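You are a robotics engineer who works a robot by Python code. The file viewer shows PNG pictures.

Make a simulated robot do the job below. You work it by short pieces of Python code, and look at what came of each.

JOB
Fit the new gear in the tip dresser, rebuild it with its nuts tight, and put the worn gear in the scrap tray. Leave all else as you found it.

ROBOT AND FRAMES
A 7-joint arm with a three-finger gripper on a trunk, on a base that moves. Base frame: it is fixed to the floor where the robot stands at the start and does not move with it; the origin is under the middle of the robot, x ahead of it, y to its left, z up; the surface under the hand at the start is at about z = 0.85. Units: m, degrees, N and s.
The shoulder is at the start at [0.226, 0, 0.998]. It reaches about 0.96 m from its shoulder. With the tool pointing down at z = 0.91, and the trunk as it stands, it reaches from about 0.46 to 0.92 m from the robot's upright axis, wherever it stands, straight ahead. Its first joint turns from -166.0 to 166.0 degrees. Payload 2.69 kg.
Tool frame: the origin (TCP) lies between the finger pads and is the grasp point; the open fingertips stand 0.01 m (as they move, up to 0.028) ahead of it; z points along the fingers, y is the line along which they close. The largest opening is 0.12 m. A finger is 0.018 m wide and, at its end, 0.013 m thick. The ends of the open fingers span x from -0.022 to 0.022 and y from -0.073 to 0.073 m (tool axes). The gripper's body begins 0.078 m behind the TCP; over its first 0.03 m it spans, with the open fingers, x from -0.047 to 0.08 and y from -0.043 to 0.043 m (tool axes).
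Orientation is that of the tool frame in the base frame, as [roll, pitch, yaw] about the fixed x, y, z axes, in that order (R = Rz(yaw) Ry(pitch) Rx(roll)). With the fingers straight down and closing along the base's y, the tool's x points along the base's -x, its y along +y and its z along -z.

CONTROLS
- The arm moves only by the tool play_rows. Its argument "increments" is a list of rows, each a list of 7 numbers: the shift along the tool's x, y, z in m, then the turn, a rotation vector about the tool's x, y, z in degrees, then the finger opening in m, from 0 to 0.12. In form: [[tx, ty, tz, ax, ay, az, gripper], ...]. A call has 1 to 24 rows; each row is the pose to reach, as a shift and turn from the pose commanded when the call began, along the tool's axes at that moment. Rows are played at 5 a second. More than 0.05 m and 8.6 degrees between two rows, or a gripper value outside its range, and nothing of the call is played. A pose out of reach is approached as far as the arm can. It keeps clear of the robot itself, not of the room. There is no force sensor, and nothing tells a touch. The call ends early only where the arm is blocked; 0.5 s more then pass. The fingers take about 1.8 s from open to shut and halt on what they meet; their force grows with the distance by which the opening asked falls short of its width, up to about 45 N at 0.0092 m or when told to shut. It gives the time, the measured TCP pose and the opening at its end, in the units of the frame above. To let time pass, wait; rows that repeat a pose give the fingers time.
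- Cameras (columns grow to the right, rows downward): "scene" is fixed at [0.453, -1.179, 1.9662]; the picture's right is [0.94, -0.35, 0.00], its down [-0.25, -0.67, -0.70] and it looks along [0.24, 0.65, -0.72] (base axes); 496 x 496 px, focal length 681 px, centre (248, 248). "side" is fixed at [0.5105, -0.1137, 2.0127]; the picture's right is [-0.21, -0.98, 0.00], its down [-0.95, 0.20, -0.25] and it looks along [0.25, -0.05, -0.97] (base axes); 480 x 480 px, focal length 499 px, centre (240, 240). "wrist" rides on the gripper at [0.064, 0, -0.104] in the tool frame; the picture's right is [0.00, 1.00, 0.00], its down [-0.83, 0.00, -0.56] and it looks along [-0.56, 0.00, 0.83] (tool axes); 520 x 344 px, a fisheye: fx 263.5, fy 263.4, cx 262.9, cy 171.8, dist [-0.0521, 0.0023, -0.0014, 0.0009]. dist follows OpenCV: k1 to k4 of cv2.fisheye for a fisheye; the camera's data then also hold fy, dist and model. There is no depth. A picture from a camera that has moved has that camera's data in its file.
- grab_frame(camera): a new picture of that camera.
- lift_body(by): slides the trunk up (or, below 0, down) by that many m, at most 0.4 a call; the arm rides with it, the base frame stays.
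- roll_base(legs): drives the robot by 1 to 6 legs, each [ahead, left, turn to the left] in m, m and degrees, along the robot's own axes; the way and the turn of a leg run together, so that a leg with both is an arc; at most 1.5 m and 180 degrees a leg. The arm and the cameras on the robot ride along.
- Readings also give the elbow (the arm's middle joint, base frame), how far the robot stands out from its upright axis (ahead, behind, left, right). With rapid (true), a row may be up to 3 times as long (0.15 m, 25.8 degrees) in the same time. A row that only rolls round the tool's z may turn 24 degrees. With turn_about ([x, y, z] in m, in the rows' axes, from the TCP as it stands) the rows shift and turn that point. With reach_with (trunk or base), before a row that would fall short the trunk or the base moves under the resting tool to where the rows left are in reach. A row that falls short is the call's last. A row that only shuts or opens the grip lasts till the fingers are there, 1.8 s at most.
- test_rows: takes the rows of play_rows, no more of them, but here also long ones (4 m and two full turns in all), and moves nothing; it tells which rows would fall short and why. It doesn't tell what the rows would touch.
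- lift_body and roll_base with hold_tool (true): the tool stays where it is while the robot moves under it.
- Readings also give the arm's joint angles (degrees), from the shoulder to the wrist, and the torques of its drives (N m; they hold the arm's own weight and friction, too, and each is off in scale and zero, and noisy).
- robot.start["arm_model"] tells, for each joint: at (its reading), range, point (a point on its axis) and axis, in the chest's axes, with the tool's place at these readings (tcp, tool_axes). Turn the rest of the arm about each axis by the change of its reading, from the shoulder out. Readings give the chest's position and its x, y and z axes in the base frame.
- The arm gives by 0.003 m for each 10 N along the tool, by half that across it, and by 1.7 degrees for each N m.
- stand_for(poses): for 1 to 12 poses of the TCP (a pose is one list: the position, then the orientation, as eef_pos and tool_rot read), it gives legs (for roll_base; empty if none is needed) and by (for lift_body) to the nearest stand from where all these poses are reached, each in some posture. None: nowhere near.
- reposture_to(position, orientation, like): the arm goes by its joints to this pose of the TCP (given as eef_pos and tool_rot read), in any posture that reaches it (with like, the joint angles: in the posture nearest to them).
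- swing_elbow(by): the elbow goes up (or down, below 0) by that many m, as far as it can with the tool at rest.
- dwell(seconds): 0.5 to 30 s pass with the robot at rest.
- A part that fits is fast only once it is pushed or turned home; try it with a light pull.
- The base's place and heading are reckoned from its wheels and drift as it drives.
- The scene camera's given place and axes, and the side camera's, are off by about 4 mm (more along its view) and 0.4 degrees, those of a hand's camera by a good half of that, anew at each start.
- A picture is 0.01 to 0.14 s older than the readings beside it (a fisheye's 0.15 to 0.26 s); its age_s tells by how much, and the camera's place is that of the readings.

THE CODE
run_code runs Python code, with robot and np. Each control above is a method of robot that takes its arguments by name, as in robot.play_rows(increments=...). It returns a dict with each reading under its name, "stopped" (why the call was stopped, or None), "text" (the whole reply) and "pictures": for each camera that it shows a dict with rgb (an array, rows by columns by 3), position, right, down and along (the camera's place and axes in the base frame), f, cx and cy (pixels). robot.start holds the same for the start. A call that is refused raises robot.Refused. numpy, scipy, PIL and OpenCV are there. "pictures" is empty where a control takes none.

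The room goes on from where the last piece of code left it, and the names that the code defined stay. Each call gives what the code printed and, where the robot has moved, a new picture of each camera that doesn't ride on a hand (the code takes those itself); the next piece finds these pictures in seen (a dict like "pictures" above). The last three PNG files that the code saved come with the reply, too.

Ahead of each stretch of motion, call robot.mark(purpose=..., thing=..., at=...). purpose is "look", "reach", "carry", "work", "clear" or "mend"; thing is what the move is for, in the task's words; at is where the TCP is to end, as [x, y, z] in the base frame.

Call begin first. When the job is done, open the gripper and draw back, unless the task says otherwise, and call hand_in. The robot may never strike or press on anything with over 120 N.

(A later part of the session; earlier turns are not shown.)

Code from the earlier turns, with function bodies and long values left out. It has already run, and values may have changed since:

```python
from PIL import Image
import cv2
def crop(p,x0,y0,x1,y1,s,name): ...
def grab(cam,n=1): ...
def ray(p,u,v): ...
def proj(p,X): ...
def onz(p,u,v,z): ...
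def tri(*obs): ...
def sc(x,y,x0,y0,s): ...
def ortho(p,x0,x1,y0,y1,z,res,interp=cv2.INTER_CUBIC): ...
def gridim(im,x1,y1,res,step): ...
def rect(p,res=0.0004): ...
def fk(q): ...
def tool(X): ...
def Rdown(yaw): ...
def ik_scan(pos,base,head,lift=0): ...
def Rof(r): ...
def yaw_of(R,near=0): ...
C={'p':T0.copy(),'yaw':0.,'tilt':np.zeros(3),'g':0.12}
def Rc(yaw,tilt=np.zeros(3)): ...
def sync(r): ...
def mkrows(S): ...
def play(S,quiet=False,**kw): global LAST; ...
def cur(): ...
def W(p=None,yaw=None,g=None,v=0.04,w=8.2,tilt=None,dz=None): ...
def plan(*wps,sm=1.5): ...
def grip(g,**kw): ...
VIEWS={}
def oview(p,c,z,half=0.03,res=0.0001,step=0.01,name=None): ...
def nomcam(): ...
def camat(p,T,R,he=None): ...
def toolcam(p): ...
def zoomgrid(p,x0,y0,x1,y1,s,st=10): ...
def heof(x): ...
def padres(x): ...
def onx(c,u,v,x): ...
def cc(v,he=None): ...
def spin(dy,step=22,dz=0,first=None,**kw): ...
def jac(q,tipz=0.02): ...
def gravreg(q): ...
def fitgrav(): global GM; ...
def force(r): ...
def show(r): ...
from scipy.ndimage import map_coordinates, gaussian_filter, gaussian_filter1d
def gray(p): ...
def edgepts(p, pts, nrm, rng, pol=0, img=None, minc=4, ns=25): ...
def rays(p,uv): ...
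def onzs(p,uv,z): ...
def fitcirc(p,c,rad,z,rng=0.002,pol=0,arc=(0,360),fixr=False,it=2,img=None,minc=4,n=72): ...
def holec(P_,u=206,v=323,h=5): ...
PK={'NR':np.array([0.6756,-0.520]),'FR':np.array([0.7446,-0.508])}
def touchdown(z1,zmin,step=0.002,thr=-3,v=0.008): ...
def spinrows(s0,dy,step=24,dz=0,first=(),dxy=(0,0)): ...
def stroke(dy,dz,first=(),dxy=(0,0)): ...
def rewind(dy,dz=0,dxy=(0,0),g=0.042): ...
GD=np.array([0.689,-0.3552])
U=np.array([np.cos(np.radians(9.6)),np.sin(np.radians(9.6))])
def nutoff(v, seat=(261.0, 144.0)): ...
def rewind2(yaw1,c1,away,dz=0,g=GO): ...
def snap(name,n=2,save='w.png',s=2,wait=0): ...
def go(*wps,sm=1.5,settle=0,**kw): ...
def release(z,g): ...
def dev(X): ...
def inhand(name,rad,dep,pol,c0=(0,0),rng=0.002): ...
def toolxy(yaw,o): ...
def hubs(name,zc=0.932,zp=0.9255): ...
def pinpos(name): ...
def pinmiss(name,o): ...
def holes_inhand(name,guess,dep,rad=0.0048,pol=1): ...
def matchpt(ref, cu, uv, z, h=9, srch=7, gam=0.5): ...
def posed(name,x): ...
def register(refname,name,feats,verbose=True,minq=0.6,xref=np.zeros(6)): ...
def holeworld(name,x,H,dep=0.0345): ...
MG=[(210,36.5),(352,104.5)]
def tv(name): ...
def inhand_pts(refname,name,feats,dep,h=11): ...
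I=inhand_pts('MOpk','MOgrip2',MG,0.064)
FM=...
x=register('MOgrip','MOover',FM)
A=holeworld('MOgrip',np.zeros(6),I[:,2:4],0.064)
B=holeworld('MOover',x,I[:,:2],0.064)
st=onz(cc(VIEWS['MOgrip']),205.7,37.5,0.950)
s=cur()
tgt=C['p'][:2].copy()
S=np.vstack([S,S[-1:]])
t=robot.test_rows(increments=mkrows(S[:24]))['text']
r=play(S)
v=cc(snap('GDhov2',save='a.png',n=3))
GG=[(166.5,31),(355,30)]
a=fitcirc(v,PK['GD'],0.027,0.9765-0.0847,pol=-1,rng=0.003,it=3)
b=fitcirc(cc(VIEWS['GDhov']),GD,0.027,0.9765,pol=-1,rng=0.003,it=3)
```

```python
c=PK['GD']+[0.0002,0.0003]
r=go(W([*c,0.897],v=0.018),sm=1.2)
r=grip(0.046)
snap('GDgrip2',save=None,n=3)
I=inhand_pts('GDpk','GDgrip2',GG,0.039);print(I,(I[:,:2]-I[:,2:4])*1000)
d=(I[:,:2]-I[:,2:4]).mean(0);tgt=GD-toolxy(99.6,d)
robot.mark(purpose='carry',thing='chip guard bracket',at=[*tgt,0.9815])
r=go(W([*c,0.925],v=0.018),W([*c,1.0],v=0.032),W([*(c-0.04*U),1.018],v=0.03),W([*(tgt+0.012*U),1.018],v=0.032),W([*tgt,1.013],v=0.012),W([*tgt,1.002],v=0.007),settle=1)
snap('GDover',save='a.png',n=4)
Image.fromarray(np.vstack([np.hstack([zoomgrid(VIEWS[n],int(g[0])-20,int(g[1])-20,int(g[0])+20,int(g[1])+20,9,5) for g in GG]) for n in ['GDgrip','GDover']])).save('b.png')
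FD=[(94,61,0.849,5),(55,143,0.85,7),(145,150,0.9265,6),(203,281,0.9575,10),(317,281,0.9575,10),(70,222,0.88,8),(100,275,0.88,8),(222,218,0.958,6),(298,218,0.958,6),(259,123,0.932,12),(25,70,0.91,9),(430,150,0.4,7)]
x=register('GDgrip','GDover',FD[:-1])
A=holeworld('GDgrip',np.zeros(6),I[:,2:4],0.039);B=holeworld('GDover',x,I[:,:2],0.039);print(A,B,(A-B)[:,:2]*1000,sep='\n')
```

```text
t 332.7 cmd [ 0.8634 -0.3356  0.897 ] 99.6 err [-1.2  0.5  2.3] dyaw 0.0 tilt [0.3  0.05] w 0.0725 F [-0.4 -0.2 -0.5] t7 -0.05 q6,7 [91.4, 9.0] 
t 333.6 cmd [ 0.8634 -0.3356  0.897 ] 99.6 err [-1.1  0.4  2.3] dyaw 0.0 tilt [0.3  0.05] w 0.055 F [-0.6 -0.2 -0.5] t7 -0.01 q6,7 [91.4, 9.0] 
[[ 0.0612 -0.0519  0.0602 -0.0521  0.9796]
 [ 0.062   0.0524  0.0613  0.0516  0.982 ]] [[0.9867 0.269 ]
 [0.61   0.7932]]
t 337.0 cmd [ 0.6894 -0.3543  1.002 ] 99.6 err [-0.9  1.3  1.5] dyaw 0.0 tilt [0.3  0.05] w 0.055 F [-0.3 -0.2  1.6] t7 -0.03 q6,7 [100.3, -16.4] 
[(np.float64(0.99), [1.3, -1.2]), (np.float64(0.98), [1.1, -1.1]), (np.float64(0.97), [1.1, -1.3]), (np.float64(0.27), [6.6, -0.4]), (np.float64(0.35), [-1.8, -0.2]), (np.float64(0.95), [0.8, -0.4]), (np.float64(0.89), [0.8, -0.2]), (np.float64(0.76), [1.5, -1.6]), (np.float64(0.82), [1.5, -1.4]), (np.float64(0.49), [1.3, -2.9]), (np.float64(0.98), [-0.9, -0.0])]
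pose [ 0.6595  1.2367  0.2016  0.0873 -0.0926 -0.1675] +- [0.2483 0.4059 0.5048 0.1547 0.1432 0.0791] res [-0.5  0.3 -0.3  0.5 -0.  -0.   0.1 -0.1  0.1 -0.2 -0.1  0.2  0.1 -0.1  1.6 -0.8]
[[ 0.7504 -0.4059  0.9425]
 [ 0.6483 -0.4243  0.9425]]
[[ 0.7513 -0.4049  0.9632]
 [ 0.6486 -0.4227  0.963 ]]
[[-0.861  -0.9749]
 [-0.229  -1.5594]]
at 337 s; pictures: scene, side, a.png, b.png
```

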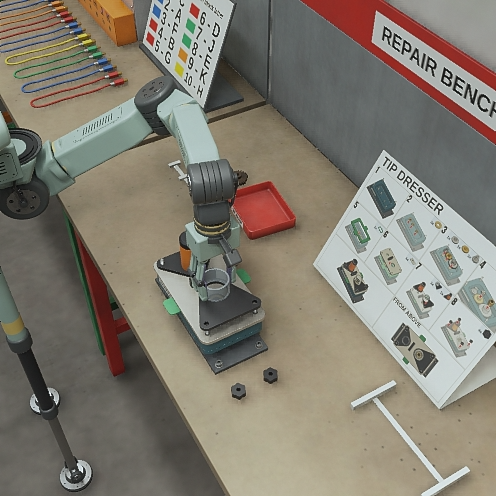

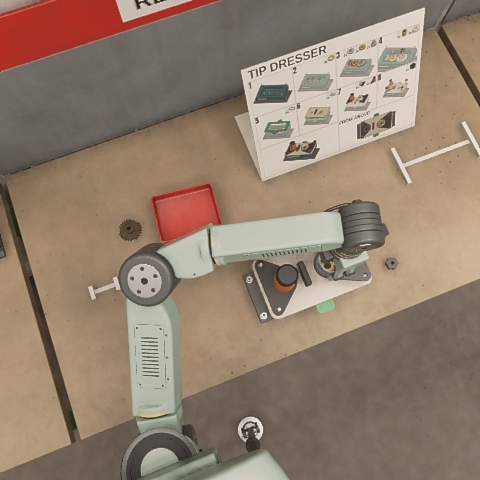

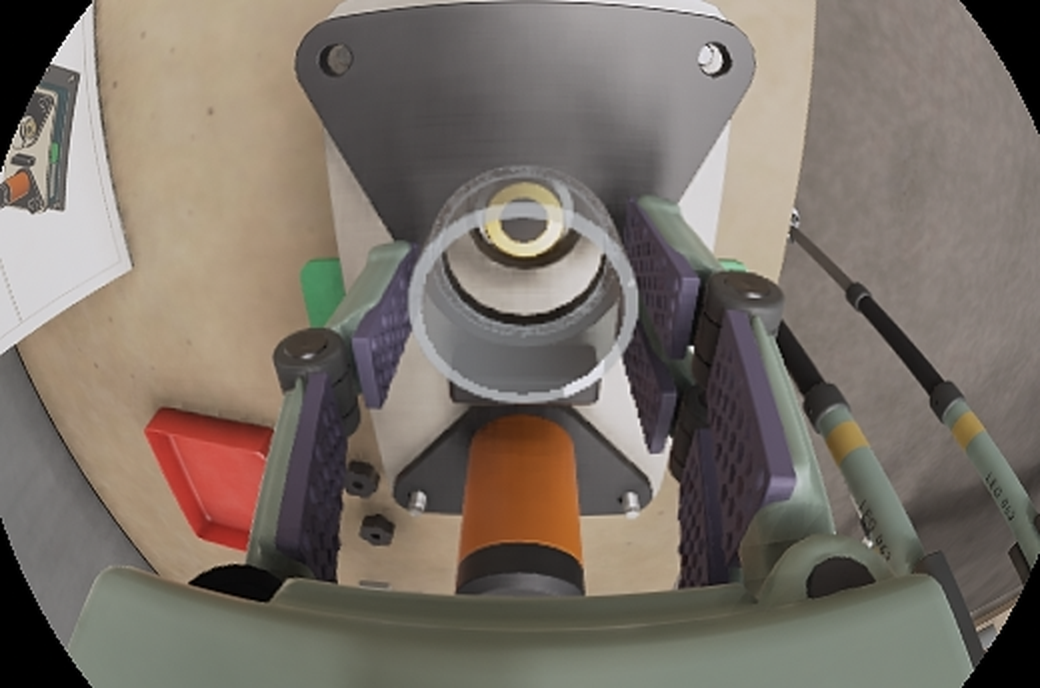

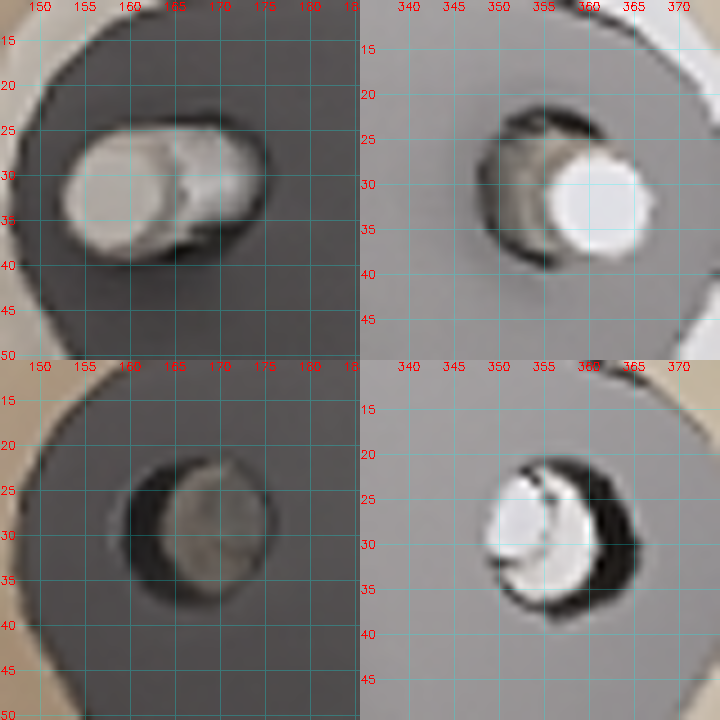

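```python
tgt=C['p'][:2]+[-0.0008,-0.0012]
r=go(W([*tgt,1.0],99.85,v=0.003),W([*tgt,0.990],v=0.004),sm=0.3)
if force(r)[2]>-2.5:
    robot.mark(purpose='work',thing='chip guard bracket',at=[*tgt,0.979])
    r=go(W([*tgt,0.979],v=0.004),sm=0.3)
    while force(r)[2]>-4 and C['p'][2]>0.975: r=go(W(dz=-0.002,v=0.01),sm=0.001)
snap('GDin',save='a.png',n=3)
Image.fromarray(np.vstack([np.hstack([zoomgrid(VIEWS[n],int(g[0])-20,int(g[1])-20,int(g[0])+20,int(g[1])+20,9,5) for g in GG]) for n in ['GDgrip','GDin']])).save('b.png')
```

```text
t 338.1 cmd [ 0.6886 -0.3555  0.99  ] 99.8 err [-0.7  1.1  2.2] dyaw -0.3 tilt [0.28 0.15] w 0.055 F [-0.4 -0.5 -0.4] t7 -0.08 q6,7 [99.2, -16.8] 
t 339.0 cmd [ 0.6886 -0.3555  0.979 ] 99.8 err [-0.7  0.1  3.2] dyaw -0.2 tilt [0.3  0.05] w 0.055 F [-0.6 -0.2 -3.7] t7 0.05 q6,7 [98.4, -17.1] 
t 339.3 cmd [ 0.6886 -0.3555  0.977 ] 99.8 err [-0.7  0.2  5.2] dyaw -0.2 tilt [0.3  0.05] w 0.055 F [-0.8 -0.2 -7.6] t7 0.0 q6,7 [98.3, -17.1]
at 339 s; pictures: scene, side, a.png, b.png
```

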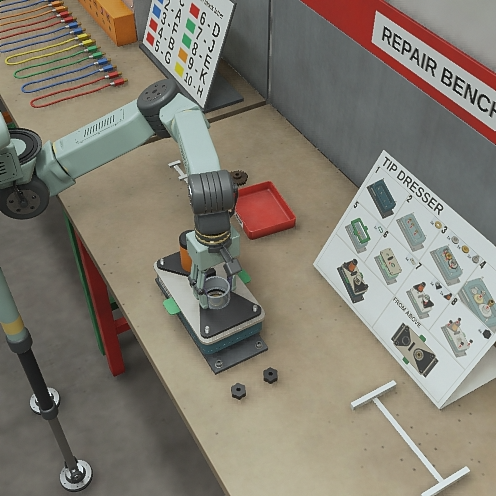

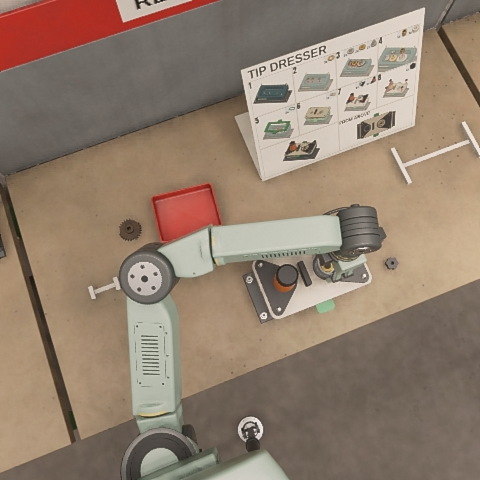

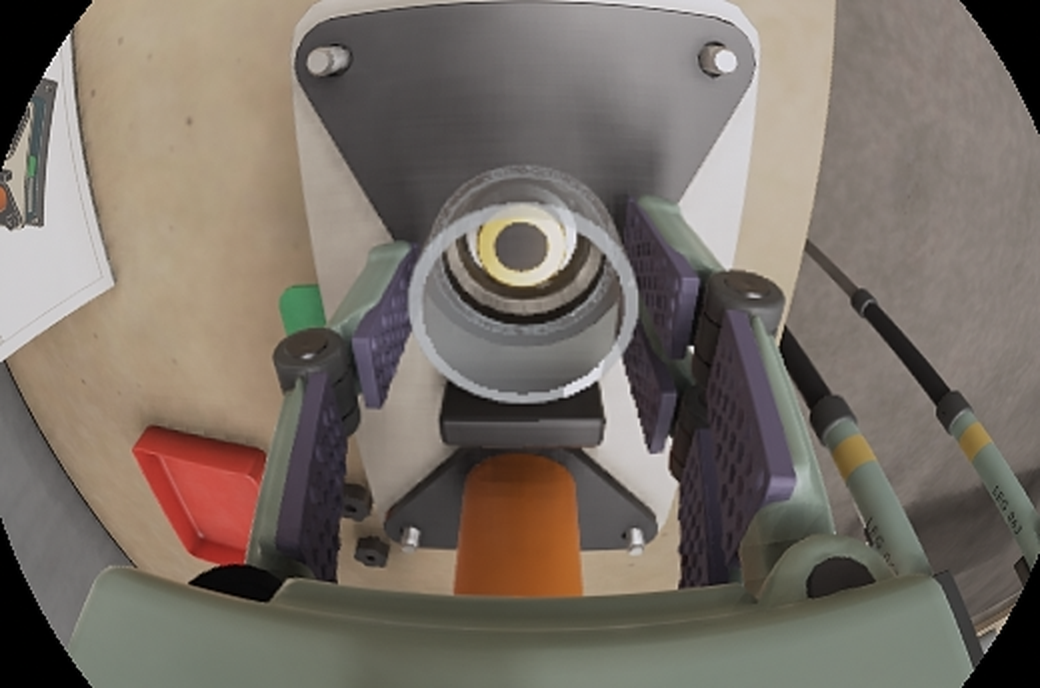

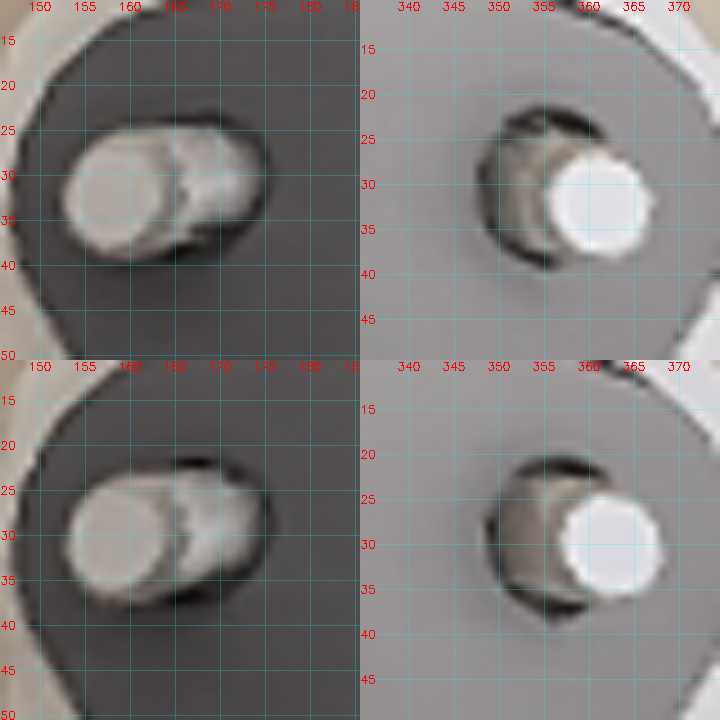

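```python
robot.mark(purpose='clear',thing='chip guard bracket',at=[*tgt,1.025])
release(0.980,0.070);snap('GDdone',save=None)
robot.mark(purpose='reach',thing='far right nut',at=[*PK['FR'],0.8835])
S=plan(W([*tgt,1.025],105,v=0.03),W([0.735,-0.48,1.01],140,g=0.044),W([*PK['FR'],0.95],165,g=0.044),W([*PK['FR'],0.905],175,v=0.02));S=np.vstack([S,S[-1:]])
t=robot.test_rows(increments=mkrows(S[:24]))['text'];print(len(S),t);assert 'every row' in t
r=play(S)
def parkednut(name,c0,z=0.8675):
    v=cc(VIEWS[name]);best=None
    for dx in (-0.002,0,0.002):
        for dy in (-0.002,0,0.002):
            try: a=fitcirc(v,np.array(c0)+[dx,dy],0.0044,z,pol=1,rng=0.002,fixr=True)
            except Exception: continue
            if best is None or a['n']>best['n']: best=a
    return best
v=cc(snap('FRhov2',save='a.png',n=3));a=parkednut('FRhov2',PK['FR']);print(a['c']-PK['FR'],a['n'],a['px'])
oview(v,PK['FR'],0.8675,half=0.025,name='b.png');crop(VIEWS['FRo253'],0,0,520,344,2,'c.png')
```

```text
14 every row is in reach
t 343.2 cmd [ 0.7446 -0.508   0.905 ] 175.0 err [ 0.4 -0.7  1. ] dyaw 0.2 tilt [-0.08  0.21] w 0.0439 F [-0.2  0.5 -0.8] t7 0.01 q6,7 [93.9, -75.8] 
[ 0.0003 -0.0005] 72 [261.1879 126.9035]
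at 343 s; pictures: scene, side, a.png, b.png, c.png
```

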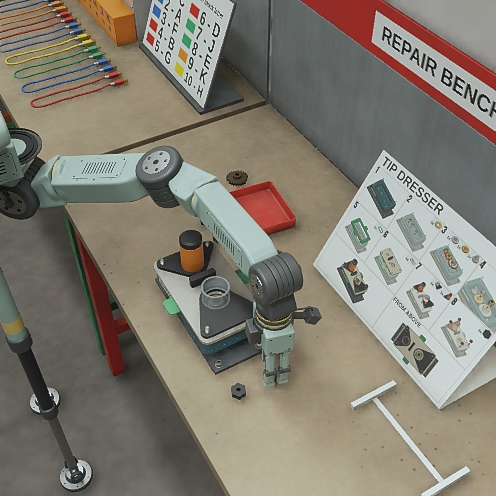

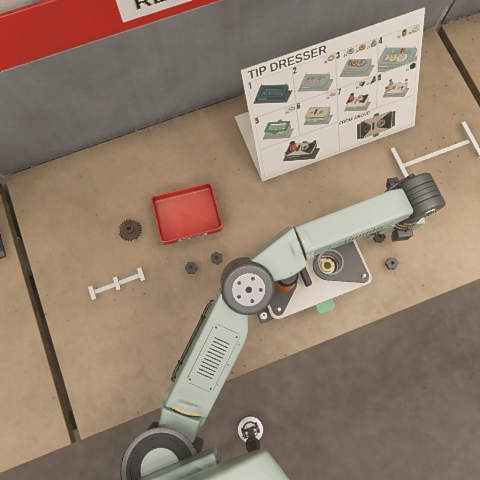

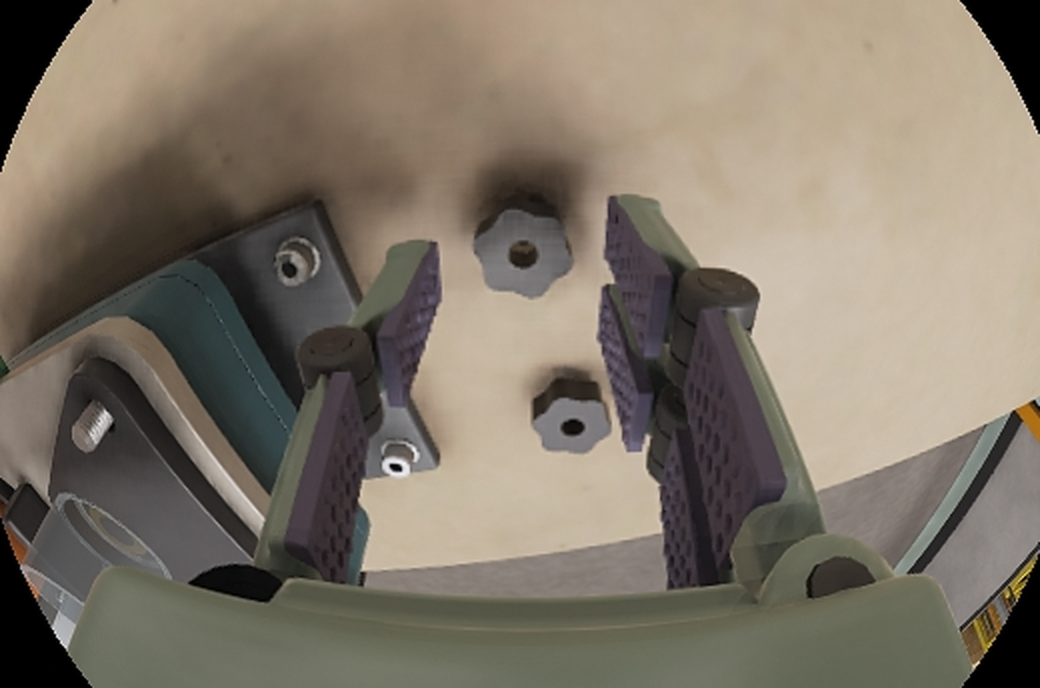

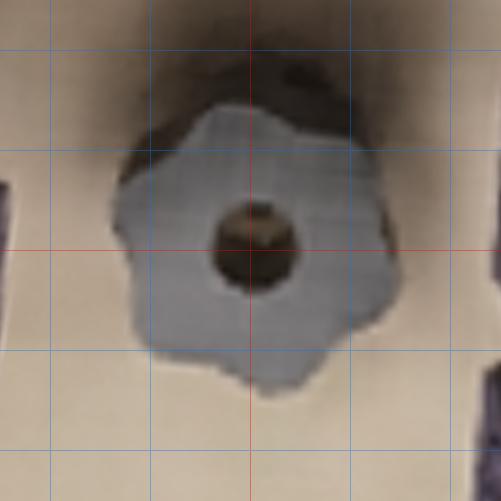

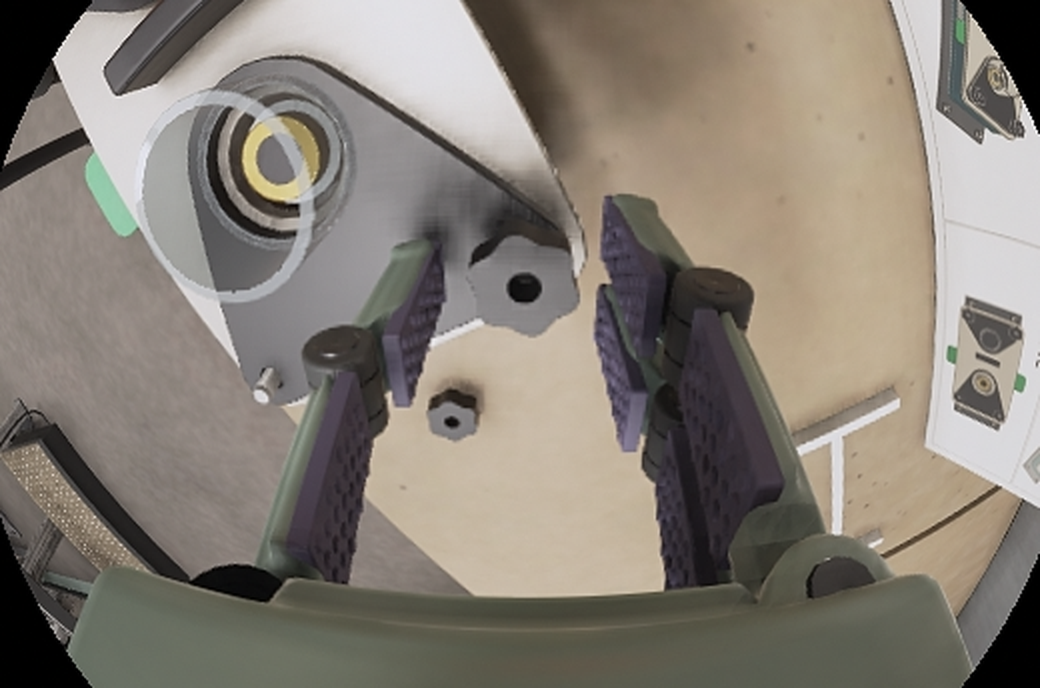

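```python
def nutin(name,dep=0.016):
    o,px=nutoff(VIEWS[name]);v=tv(name);a=fitcirc(v,onz(v,*px,1-dep),0.0044,1-dep,pol=1,rng=0.0013,fixr=True)
    return np.array([a['c'][0],-a['c'][1]]),a['px'],a['n']
def nutmiss(refname,name,feats,minq=0.7):
    x=register(refname,name,feats,minq=minq)
    A=holeworld(refname,np.zeros(6),[nutin(refname)[0]],0.016)[0];B=holeworld(name,x,[nutin(name)[0]],0.016)[0]
    print('in hand',nutin(refname),nutin(name),'miss mm',(A-B)*1000);return (A-B)[:2]
c=a['c'].copy()
r=go(W([*c,0.8835],v=0.011),sm=1.0)
r=grip(0);snap('FRgrip2',save=None,n=3);o=nutin('FRgrip2');print(o,nutin('FRo253'))
tgt=np.array([0.7505,-0.4053])-toolxy(253,o[0]-nutin('FRo253')[0])
robot.mark(purpose='carry',thing='far right nut',at=[*tgt,0.979])
S=plan(W([*c,0.91],180,v=0.02),W([*c,0.995],208,v=0.035),W([*tgt,1.008],250,v=0.03),W([*tgt,0.988],253,v=0.009));S=np.vstack([S,S[-1:]])
t=robot.test_rows(increments=mkrows(S[:24]))['text'];print(len(S),t);assert 'every row' in t
r=play(S)
snap('FRover',save='a.png',n=4)
FFR=[(132,194,0.947,8),(140,80,0.932,12),(226,209,0.8675,11),(47,82,0.9265,6),(63,115,0.9265,6),(446,199,0.858,7),(465,222,0.85,7),(492,190,0.895,10),(375,23,0.849,5),(58,40,0.957,8)]
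m=nutmiss('FRo253','FRover',FFR)
```

```text
t 344.2 cmd [ 0.7449 -0.5085  0.8835] 175.0 err [0.8 0.3 1. ] dyaw 0.1 tilt [-0.19  0.12] w 0.0439 F [-0.2 -0.3 -0.8] t7 -0.01 q6,7 [92.1, -76.4] 
t 345.1 cmd [ 0.7449 -0.5085  0.8835] 175.0 err [0.7 0.3 0.9] dyaw 0.1 tilt [-0.19  0.12] w 0.0285 F [-0.3 -0.1 -1.1] t7 -0.04 q6,7 [92.0, -76.4] 
(array([-0.0012,  0.0005]), array([261.252 , 146.0792]), 69) (array([0.0002, 0.0008]), array([261.7272, 143.6241]), 72)
15 every row is in reach
t 348.3 cmd [ 0.7511 -0.404   0.988 ] 253.0 err [-1.4  1.   1.2] dyaw 0.0 tilt [ 0.07 -0.12] w 0.0285 F [-0.5  0.  -0.5] t7 0.03 q6,7 [96.7, -156.7] 
[(np.float64(0.94), [1.0, 2.2]), (np.float64(0.98), [-0.2, 2.9]), (np.float64(0.88), [0.9, 1.2]), (np.float64(0.98), [-0.2, 3.3]), (np.float64(0.98), [0.1, 3.2]), (np.float64(0.98), [0.3, -1.1]), (np.float64(0.99), [0.6, -1.5]), (np.float64(0.97), [0.3, -1.3]), (np.float64(0.99), [-1.4, 0.1]), (np.float64(0.98), [-0.7, 4.7])]
pose [ 0.5422  1.2909  0.2257 -0.0782 -0.1351 -0.537 ] +- [0.3122 0.2115 0.2258 0.1075 0.1034 0.0455] res [-0.   0.2 -0.2  0.1 -0.1 -0.2  0.1  0.2  0.2  0.   0.   0.  -0.   0.1 -0.1 -0.1  0.1 -0.  -0.  -0.7]
in hand (array([0.0002, 0.0008]), array([261.7272, 143.6241]), 72) (array([-0.0012,  0.0005]), array([261.1725, 146.0828]), 72) miss mm [ -0.7276  -1.1778 -10.9278]
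at 348 s; pictures: scene, side, a.png
```

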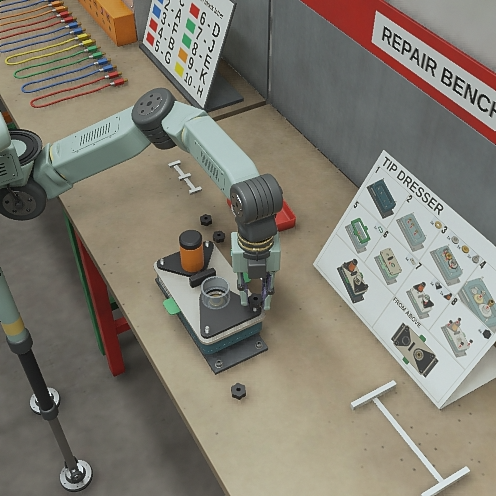

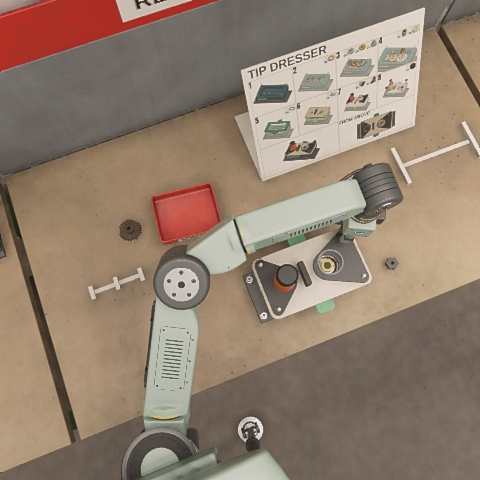

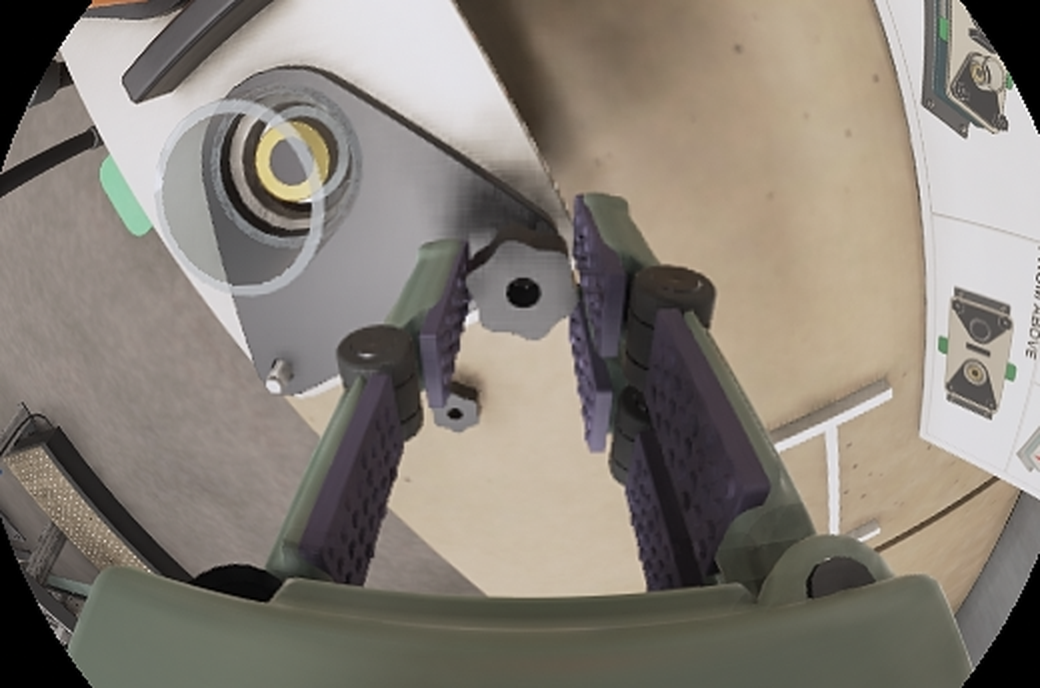

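```python
tgt=C['p'][:2]+m
r=go(W([*tgt,0.9865],v=0.002),W([*tgt,0.981],v=0.003),sm=0.001)
while force(r)[2]>-3.5 and C['p'][2]>0.973: r=go(W(dz=-0.002,v=0.01),sm=0.001)
snap('FRon',save=None,n=4);m=nutmiss('FRo253','FRon',FFR)
Image.fromarray(np.hstack([zoomgrid(VIEWS[n],225,100,300,175,6,5) for n in ['FRo253','FRon']])).save('b.png')
```

```text
t 349.2 cmd [ 0.7504 -0.4052  0.981 ] 253.0 err [ 0.9 -0.2  1.7] dyaw -0.1 tilt [-0.12 -0.07] w 0.0285 F [ 1.1 -1.3 -0.5] t7 0.04 q6,7 [96.2, -156.8] 
t 349.6 cmd [ 0.7504 -0.4052  0.979 ] 253.0 err [-0.2  1.1  1.6] dyaw -0.1 tilt [-0.06 -0.19] w 0.0285 F [ 1.4 -1.5 -1.6] t7 -0.04 q6,7 [95.9, -157.1] 
t 350.0 cmd [ 0.7504 -0.4052  0.977 ] 253.0 err [-0.3  1.1  3.6] dyaw 0.0 tilt [-0.06 -0.19] w 0.0285 F [-0.2 -0.1 -7.1] t7 0.03 q6,7 [95.8, -157.1] 
[(np.float64(0.95), [2.1, -1.1]), (np.float64(0.79), [1.1, 0.9]), (np.float64(0.9), [0.9, -1.2]), (np.float64(0.99), [1.9, 0.9]), (np.float64(0.98), [1.9, 0.5]), (np.float64(0.98), [-0.4, -2.1]), (np.float64(0.98), [-0.3, -2.0]), (np.float64(0.99), [-0.8, -2.1]), (np.float64(0.99), [-1.8, -0.2]), (np.float64(0.99), [2.6, 2.4])]
pose [ 0.5711  0.8194  2.9212 -0.1472  0.0546 -0.3471] +- [0.2827 0.1884 0.2237 0.1053 0.0953 0.0454] res [-0.1  0.1  0.3 -0.  -0.1 -0.2  0.1  0.2  0.3  0.1 -0.2  0.1  0.1  0.   0.   0.  -0.1 -0.1 -0.4 -0.4]
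in hand (array([0.0002, 0.0008]), array([261.7272, 143.6241]), 72) (array([-0.0009,  0.0006]), array([261.4135, 145.4372]), 72) miss mm [-0.2084  0.1684 -2.6235]
at 350 s; pictures: scene, side, b.png
```

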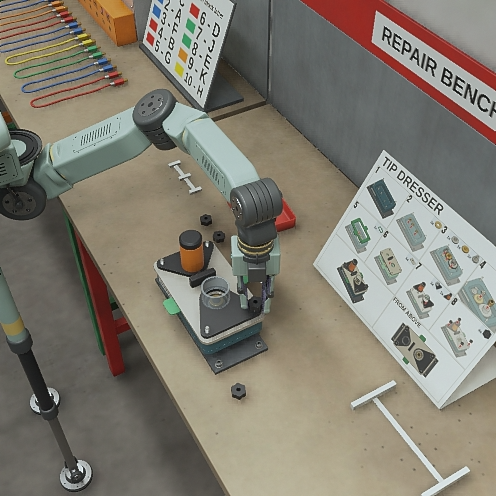

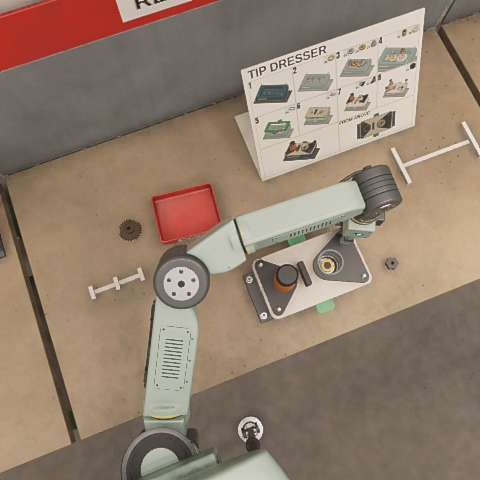

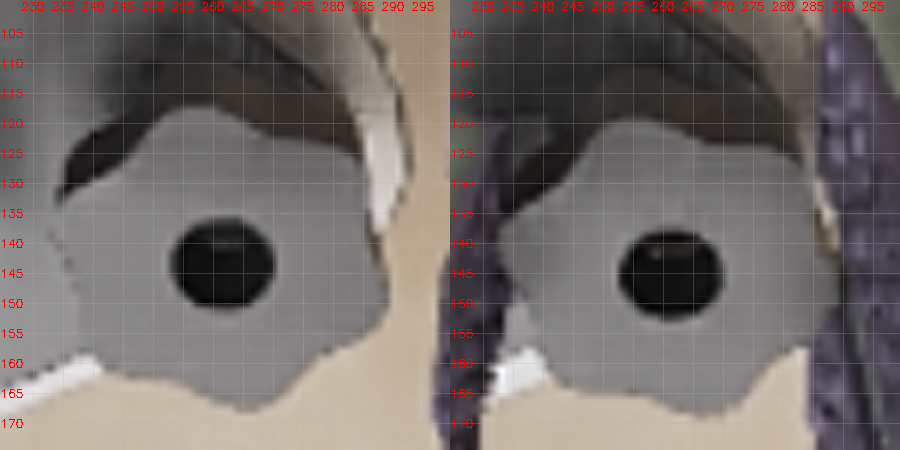

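```python
def orbit(dy,dz,o,first=(),dxy=(0,0)):
    s0=cur();S=spinrows(s0,dy,23.9,dz,first,dxy)
    for s in S: s[:2]+=toolxy(s0[3],o)-toolxy(s[3],o)
    return S
AX0=np.array([0.0,0.0003])   # where the wrist's own axis shows, in the units of nutin
o=nutin('FRon')[0]-AX0
robot.mark(purpose='work',thing='far right nut',at=[*tgt,0.9755])
r=play(orbit(-325,-0.0006,o,first=(10,28)))
snap('FRs1',save=None,n=2)
r=go(W(dz=0.005,v=0.005),sm=0.001)
```

```text
t 353.4 cmd [ 0.7499 -0.4054  0.9764] -72.0 err [-0.7 -0.6  3. ] dyaw 0.1 tilt [-0.16 -0.16] w 0.0277 F [-0.3  0.2 -3.8] t7 0.01 q6,7 [107.5, 163.5] 
t 354.0 cmd [ 0.7499 -0.4054  0.9814] -72.0 err [-0.7 -0.6 -2. ] dyaw 0.1 tilt [-0.25 -0.19] w 0.0277 F [0.7 1.5 4.2] t7 -0.02 q6,7 [107.6, 163.5]
at 354 s; pictures: scene, side
```

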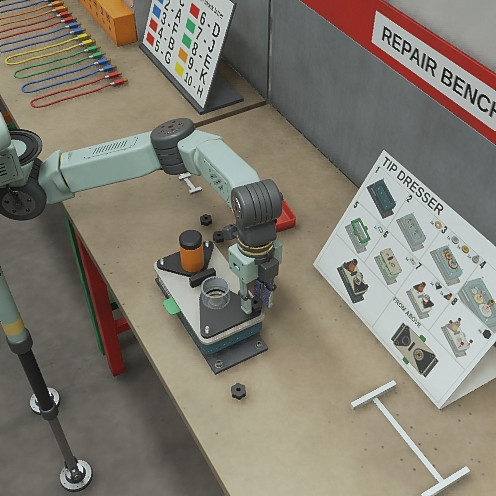

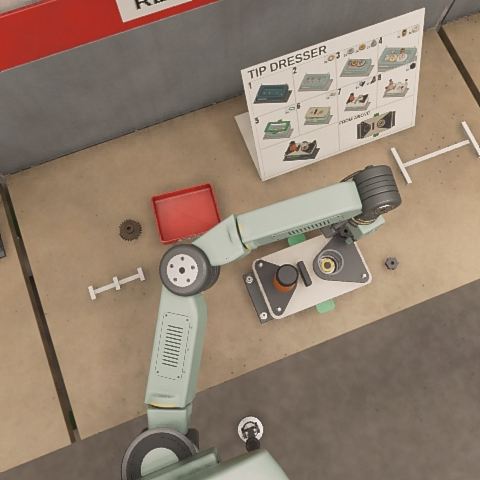

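```python
FRc=np.array([0.7506,-0.4053]);tot=325
s=cur();s[2]=0.9785;r=play([s],quiet=True)
for k in range(3):
    r=rewind(253-C['yaw'],dxy=FRc-C['p'][:2])
    r=stroke(-325,-0.0009);tot+=325
    if abs(r['joint torques'][6])>0.25: break
print(tot);snap('FRs4',save='a.png');
```

```text
t 362.4 cmd [ 0.7506 -0.4053  0.9776] -72.0 err [-1.5  0.4  0.6] dyaw -0.1 tilt [-0.16  0.16] w 0.028 F [0.7 2.2 1.8] t7 0.05 q6,7 [108.1, 163.8] 
t 370.4 cmd [ 0.7506 -0.4053  0.9767] -72.0 err [ 0.5 -1.1  0.3] dyaw -0.1 tilt [-0. -0.] w 0.0276 F [-2.   2.6 -0.8] t7 0.01 q6,7 [108.0, 163.5] 
t 378.6 cmd [ 0.7506 -0.4053  0.9758] -72.0 err [-1.2  0.5  2. ] dyaw 0.1 tilt [-0.03  0.1 ] w 0.0276 F [0.2 0.6 0.6] t7 0.02 q6,7 [107.8, 163.4] 
1300
at 379 s; pictures: scene, side, a.png
```

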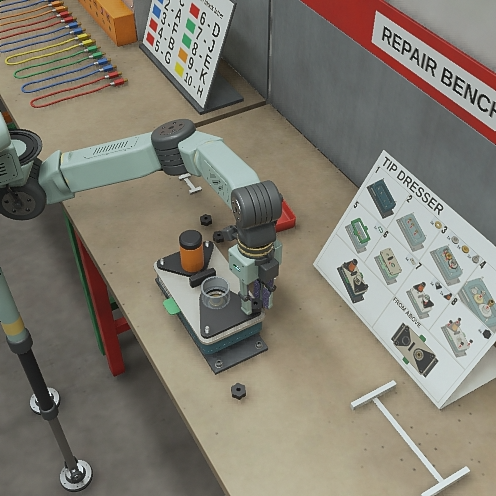

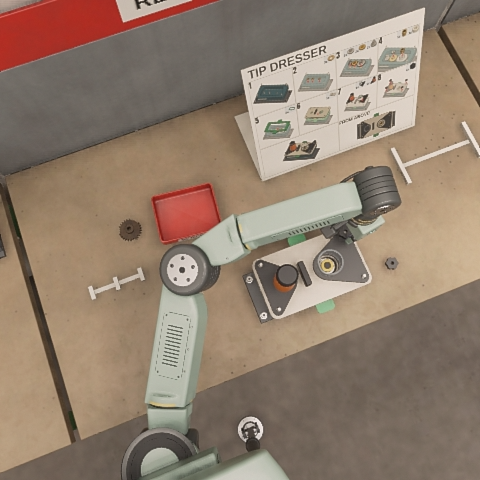

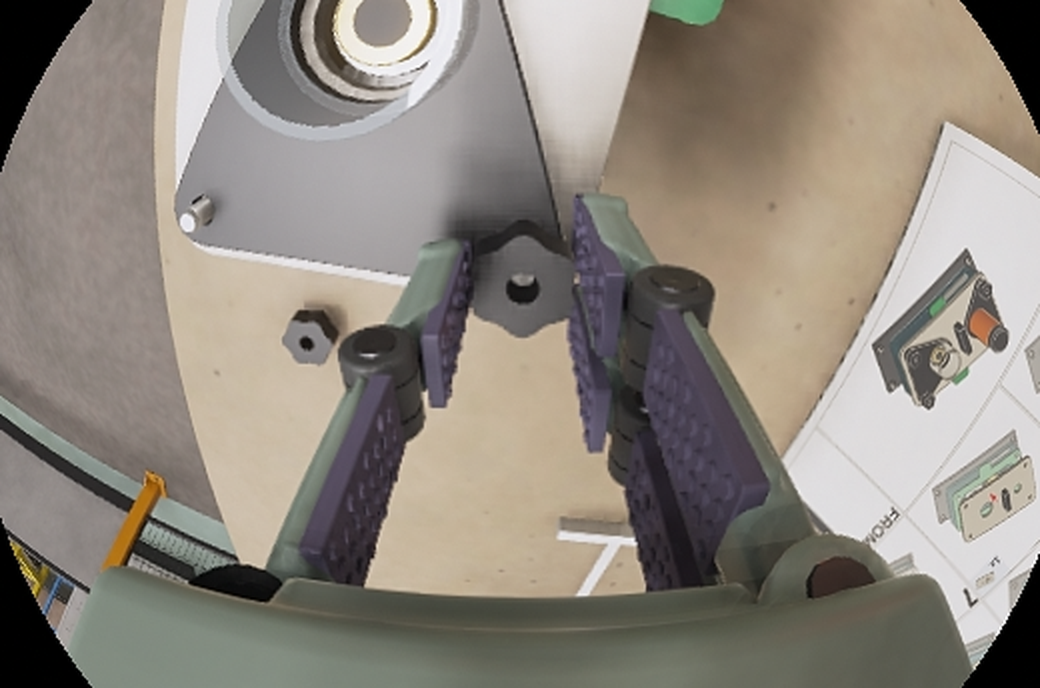

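```python
def lobeang(name,dep=0.016):
    o,px,n=nutin(name);v=tv(name);c=np.array([o[0],-o[1]]);G=gray(v);a=np.radians(np.arange(0,360,2))
    def ring(r):
        uv=proj(v,np.stack([c[0]+r*np.cos(a),c[1]+r*np.sin(a),np.full(len(a),1-dep)],1));return map_coordinates(G,[uv[:,1],uv[:,0]],order=1)
    d=np.abs(ring(0.0141)-ring(0.010));w=(np.abs(np.cos(a))>0.45);d=np.minimum(d,np.percentile(d[w],70))
    d=(d-d[w].mean())*w
    return round(float(np.degrees(np.angle(-(d*np.exp(6j*a)).sum()))/6),1)
r=rewind(325)
r=stroke(-95,-0.0003);tot+=95;snap('t',save=None);print(tot,lobeang('t'))
while abs(r['joint torques'][6])<0.5 and C['yaw']>-55:
    st=20 if abs(r['joint torques'][6])<0.15 else 8
    r=play(spinrows(cur(),-st,23.9,-st/360e3));tot+=st;snap('t',save=None);print(tot,lobeang('t'))
snap('FRt',save='a.png');
```

```text
t 384.8 cmd [ 0.7506 -0.4053  0.9755] 158.0 err [0.7 1.5 0.7] dyaw -0.2 tilt [0.13 0.05] w 0.0279 F [-0.6  0.2  0.2] t7 -0.03 q6,7 [100.9, -64.5] 
1395 -26.4
t 385.4 cmd [ 0.7506 -0.4053  0.9754] 138.0 err [0.9 1.3 0.7] dyaw 0.1 tilt [ 0.22 -0.06] w 0.0279 F [-3.   2.2 -0.2] t7 0.03 q6,7 [101.9, -45.2] 
1415 -26.2
t 386.1 cmd [ 0.7506 -0.4053  0.9754] 118.0 err [1.1 1.2 0.7] dyaw 0.4 tilt [ 0.18 -0.13] w 0.0279 F [-3.   2.  -0.2] t7 0.06 q6,7 [102.8, -25.8] 
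1435 -24.6
t 386.6 cmd [ 0.7506 -0.4053  0.9753] 98.0 err [0.7 0.6 0.6] dyaw 0.6 tilt [ 0.24 -0.27] w 0.0279 F [-3.   2.2 -0.2] t7 0.24 q6,7 [103.6, -6.3] 
1455 -24.7
t 387.2 cmd [ 0.7506 -0.4053  0.9753] 90.0 err [0.8 0.6 0.6] dyaw 0.4 tilt [ 0.1 -0.3] w 0.0279 F [-2.5  1.6 -0.3] t7 0.32 q6,7 [103.9, 1.9] 
1463 -26.7
t 387.8 cmd [ 0.7506 -0.4053  0.9753] 82.0 err [0.8 0.2 0.6] dyaw 0.9 tilt [ 0.15 -0.42] w 0.0279 F [-2.9  1.9 -0.2] t7 0.32 q6,7 [104.1, 9.4] 
1471 -28.0
t 388.3 cmd [ 0.7506 -0.4053  0.9753] 74.0 err [ 0.4 -1.2  0.7] dyaw 0.6 tilt [ 0.28 -0.49] w 0.0279 F [-2.1  4.4 -0.2] t7 0.26 q6,7 [104.4, 17.4] 
1479 -28.7
t 388.8 cmd [ 0.7506 -0.4053  0.9752] 66.0 err [-1.1 -1.3  1.1] dyaw 0.5 tilt [ 0.24 -0.21] w 0.0272 F [-0.9  5.2 -0.5] t7 0.19 q6,7 [105.0, 25.4] 
1487 -14.8
t 389.4 cmd [ 0.7506 -0.4053  0.9752] 58.0 err [-1.4 -1.1  1.1] dyaw 0.8 tilt [ 0.15 -0.33] w 0.0272 F [1.  4.2 0.4] t7 0.5 q6,7 [105.9, 32.8] 
1495 -8.5
at 389 s; pictures: scene, side, a.png
```

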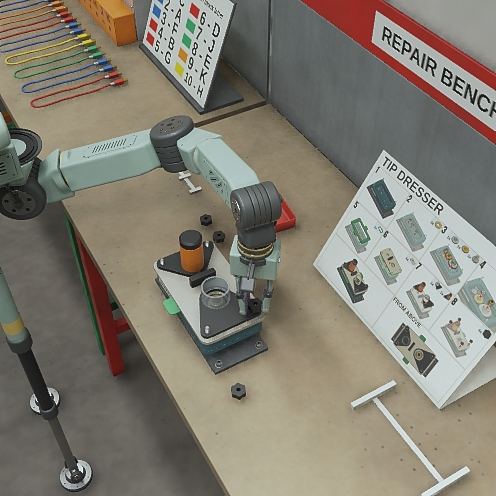

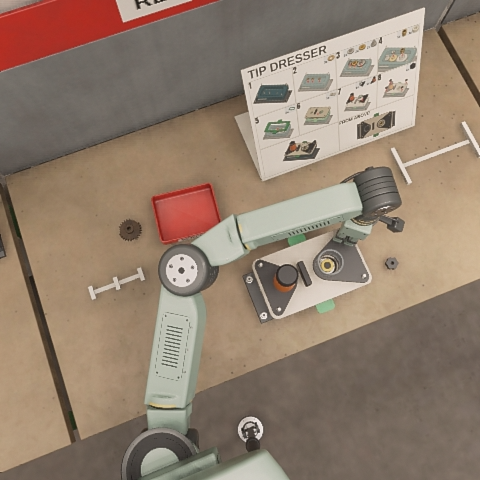

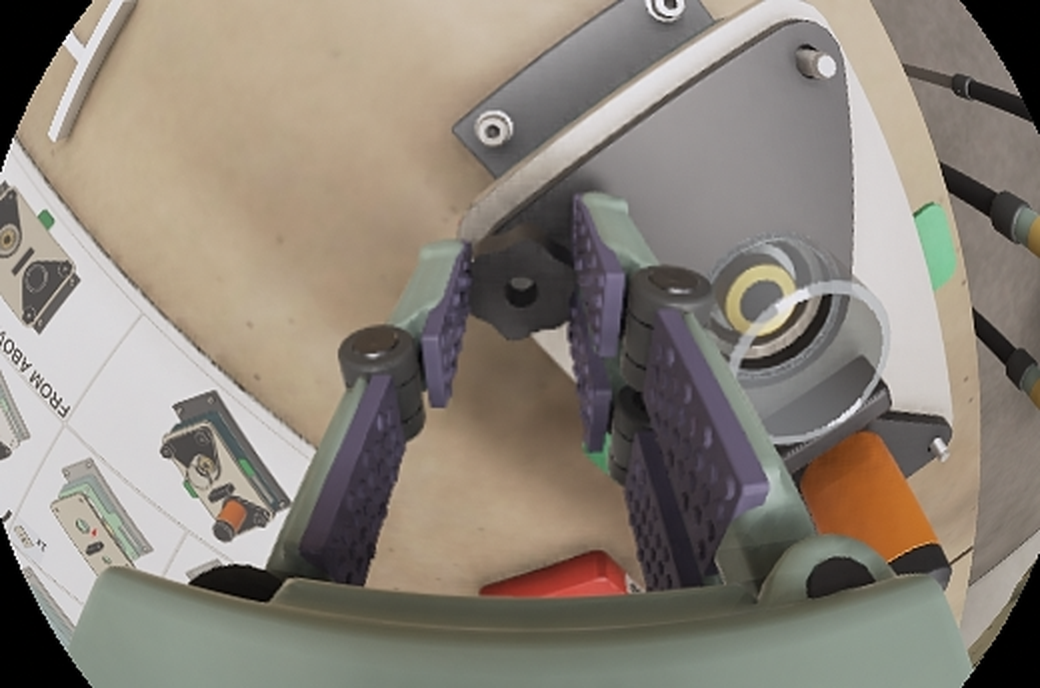

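```python
def nutview(name,txt=''):
    o,px,n=nutin(name);v=tv(name);im=ortho(v,o[0]-0.02,o[0]+0.02,-o[1]-0.02,-o[1]+0.02,1-0.016,0.00015).astype(float)
    lo,hi=np.percentile(im[70:200,70:200],[2,98]);im=(np.clip((im-lo*0.6)/(hi*1.5-lo*0.6),0,1)**0.8*255).astype(np.uint8).copy()
    for a in range(0,360,30):
        e=np.array([np.sin(np.radians(a)),-np.cos(np.radians(a))]);cv2.line(im,tuple((133+e*105).astype(int)),tuple((133+e*130).astype(int)),(255,0,0),1)
    cv2.putText(im,txt or name,(4,14),0,0.5,(255,255,0),1);return im
ims=[nutview('FRs4'),nutview('FRt')]
for k in range(3):
    r=play(spinrows(cur(),-6,23.9));tot+=6;snap('t%d'%k,save=None,n=4);print(tot,lobeang('t%d'%k));ims.append(nutview('t%d'%k))
    if abs(r['joint torques'][6])>1.0: break
Image.fromarray(np.hstack(ims)).save('a.png')
```

```text
t 389.9 cmd [ 0.7506 -0.4053  0.9752] 52.0 err [-1.5 -1.   1.1] dyaw 1.2 tilt [-0.16 -0.38] w 0.0274 F [ 0.8  4.7 -0.2] t7 0.58 q6,7 [106.1, 38.4] 
1501 -7.1
t 390.4 cmd [ 0.7506 -0.4053  0.9752] 46.0 err [-1.  -1.8  1. ] dyaw 1.3 tilt [-0.13 -0.29] w 0.0274 F [ 1.5  5.1 -0.3] t7 0.67 q6,7 [106.4, 44.4] 
1507 -6.4
t 390.9 cmd [ 0.7506 -0.4053  0.9752] 40.0 err [-1.2 -1.7  1. ] dyaw 1.5 tilt [-0.17 -0.41] w 0.0274 F [ 0.3  4.4 -0.9] t7 0.76 q6,7 [104.5, 50.4] 
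1513 -5.1
at 391 s; pictures: scene, side, a.png
```

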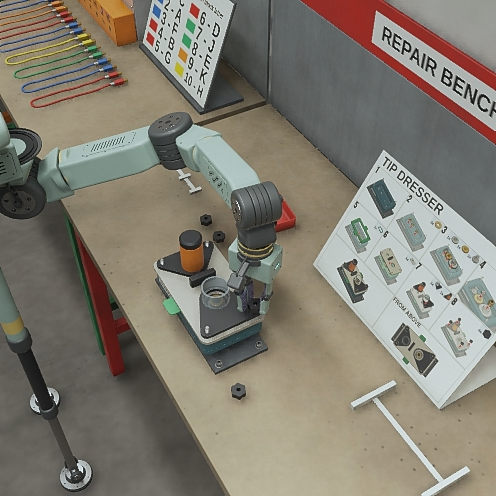

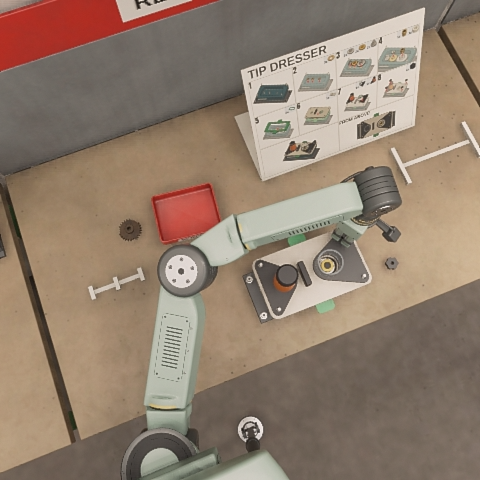

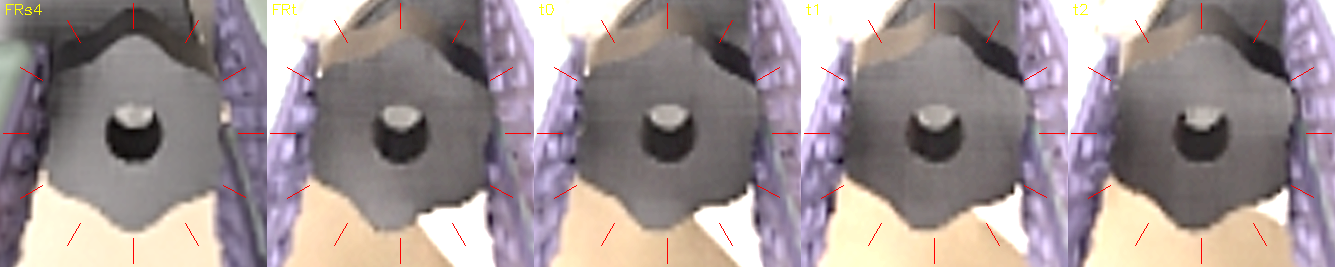

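```python
ims=[]
for k in range(4):
    r=play(spinrows(cur(),-7,23.9));tot+=7;snap('t%d'%k,save=None,n=4);print(tot,lobeang('t%d'%k));ims.append(nutview('t%d'%k))
    if abs(r['joint torques'][6])>0.97: break
Image.fromarray(np.hstack(ims)).save('a.png')
```

```text
t 391.5 cmd [ 0.7506 -0.4053  0.9752] 33.0 err [0.9 0.  0.7] dyaw 0.4 tilt [-0.14  0.03] w 0.0274 F [-1.9  3.9 -0.9] t7 0.2 q6,7 [105.2, 58.8] 
1520 -0.2
t 392.1 cmd [ 0.7506 -0.4053  0.9752] 26.0 err [ 1.  -0.2  0.7] dyaw 1.0 tilt [ 0.05 -0.31] w 0.0282 F [-2.6  4.7 -0. ] t7 0.37 q6,7 [105.1, 65.0] 
1527 3.2
t 392.6 cmd [ 0.7506 -0.4053  0.9752] 19.0 err [ 0.4 -0.5  0.7] dyaw 0.9 tilt [ 0.14 -0.38] w 0.0282 F [-2.1  4.7  0.1] t7 0.3 q6,7 [105.3, 72.0] 
1534 9.6
t 393.1 cmd [ 0.7506 -0.4053  0.9752] 12.0 err [-0.2  0.2  1.9] dyaw 0.5 tilt [ 0.11 -0.49] w 0.0282 F [-1.7  5.9  0. ] t7 0.24 q6,7 [105.4, 79.1] 
1541 18.3
at 393 s; pictures: scene, side, a.png
```

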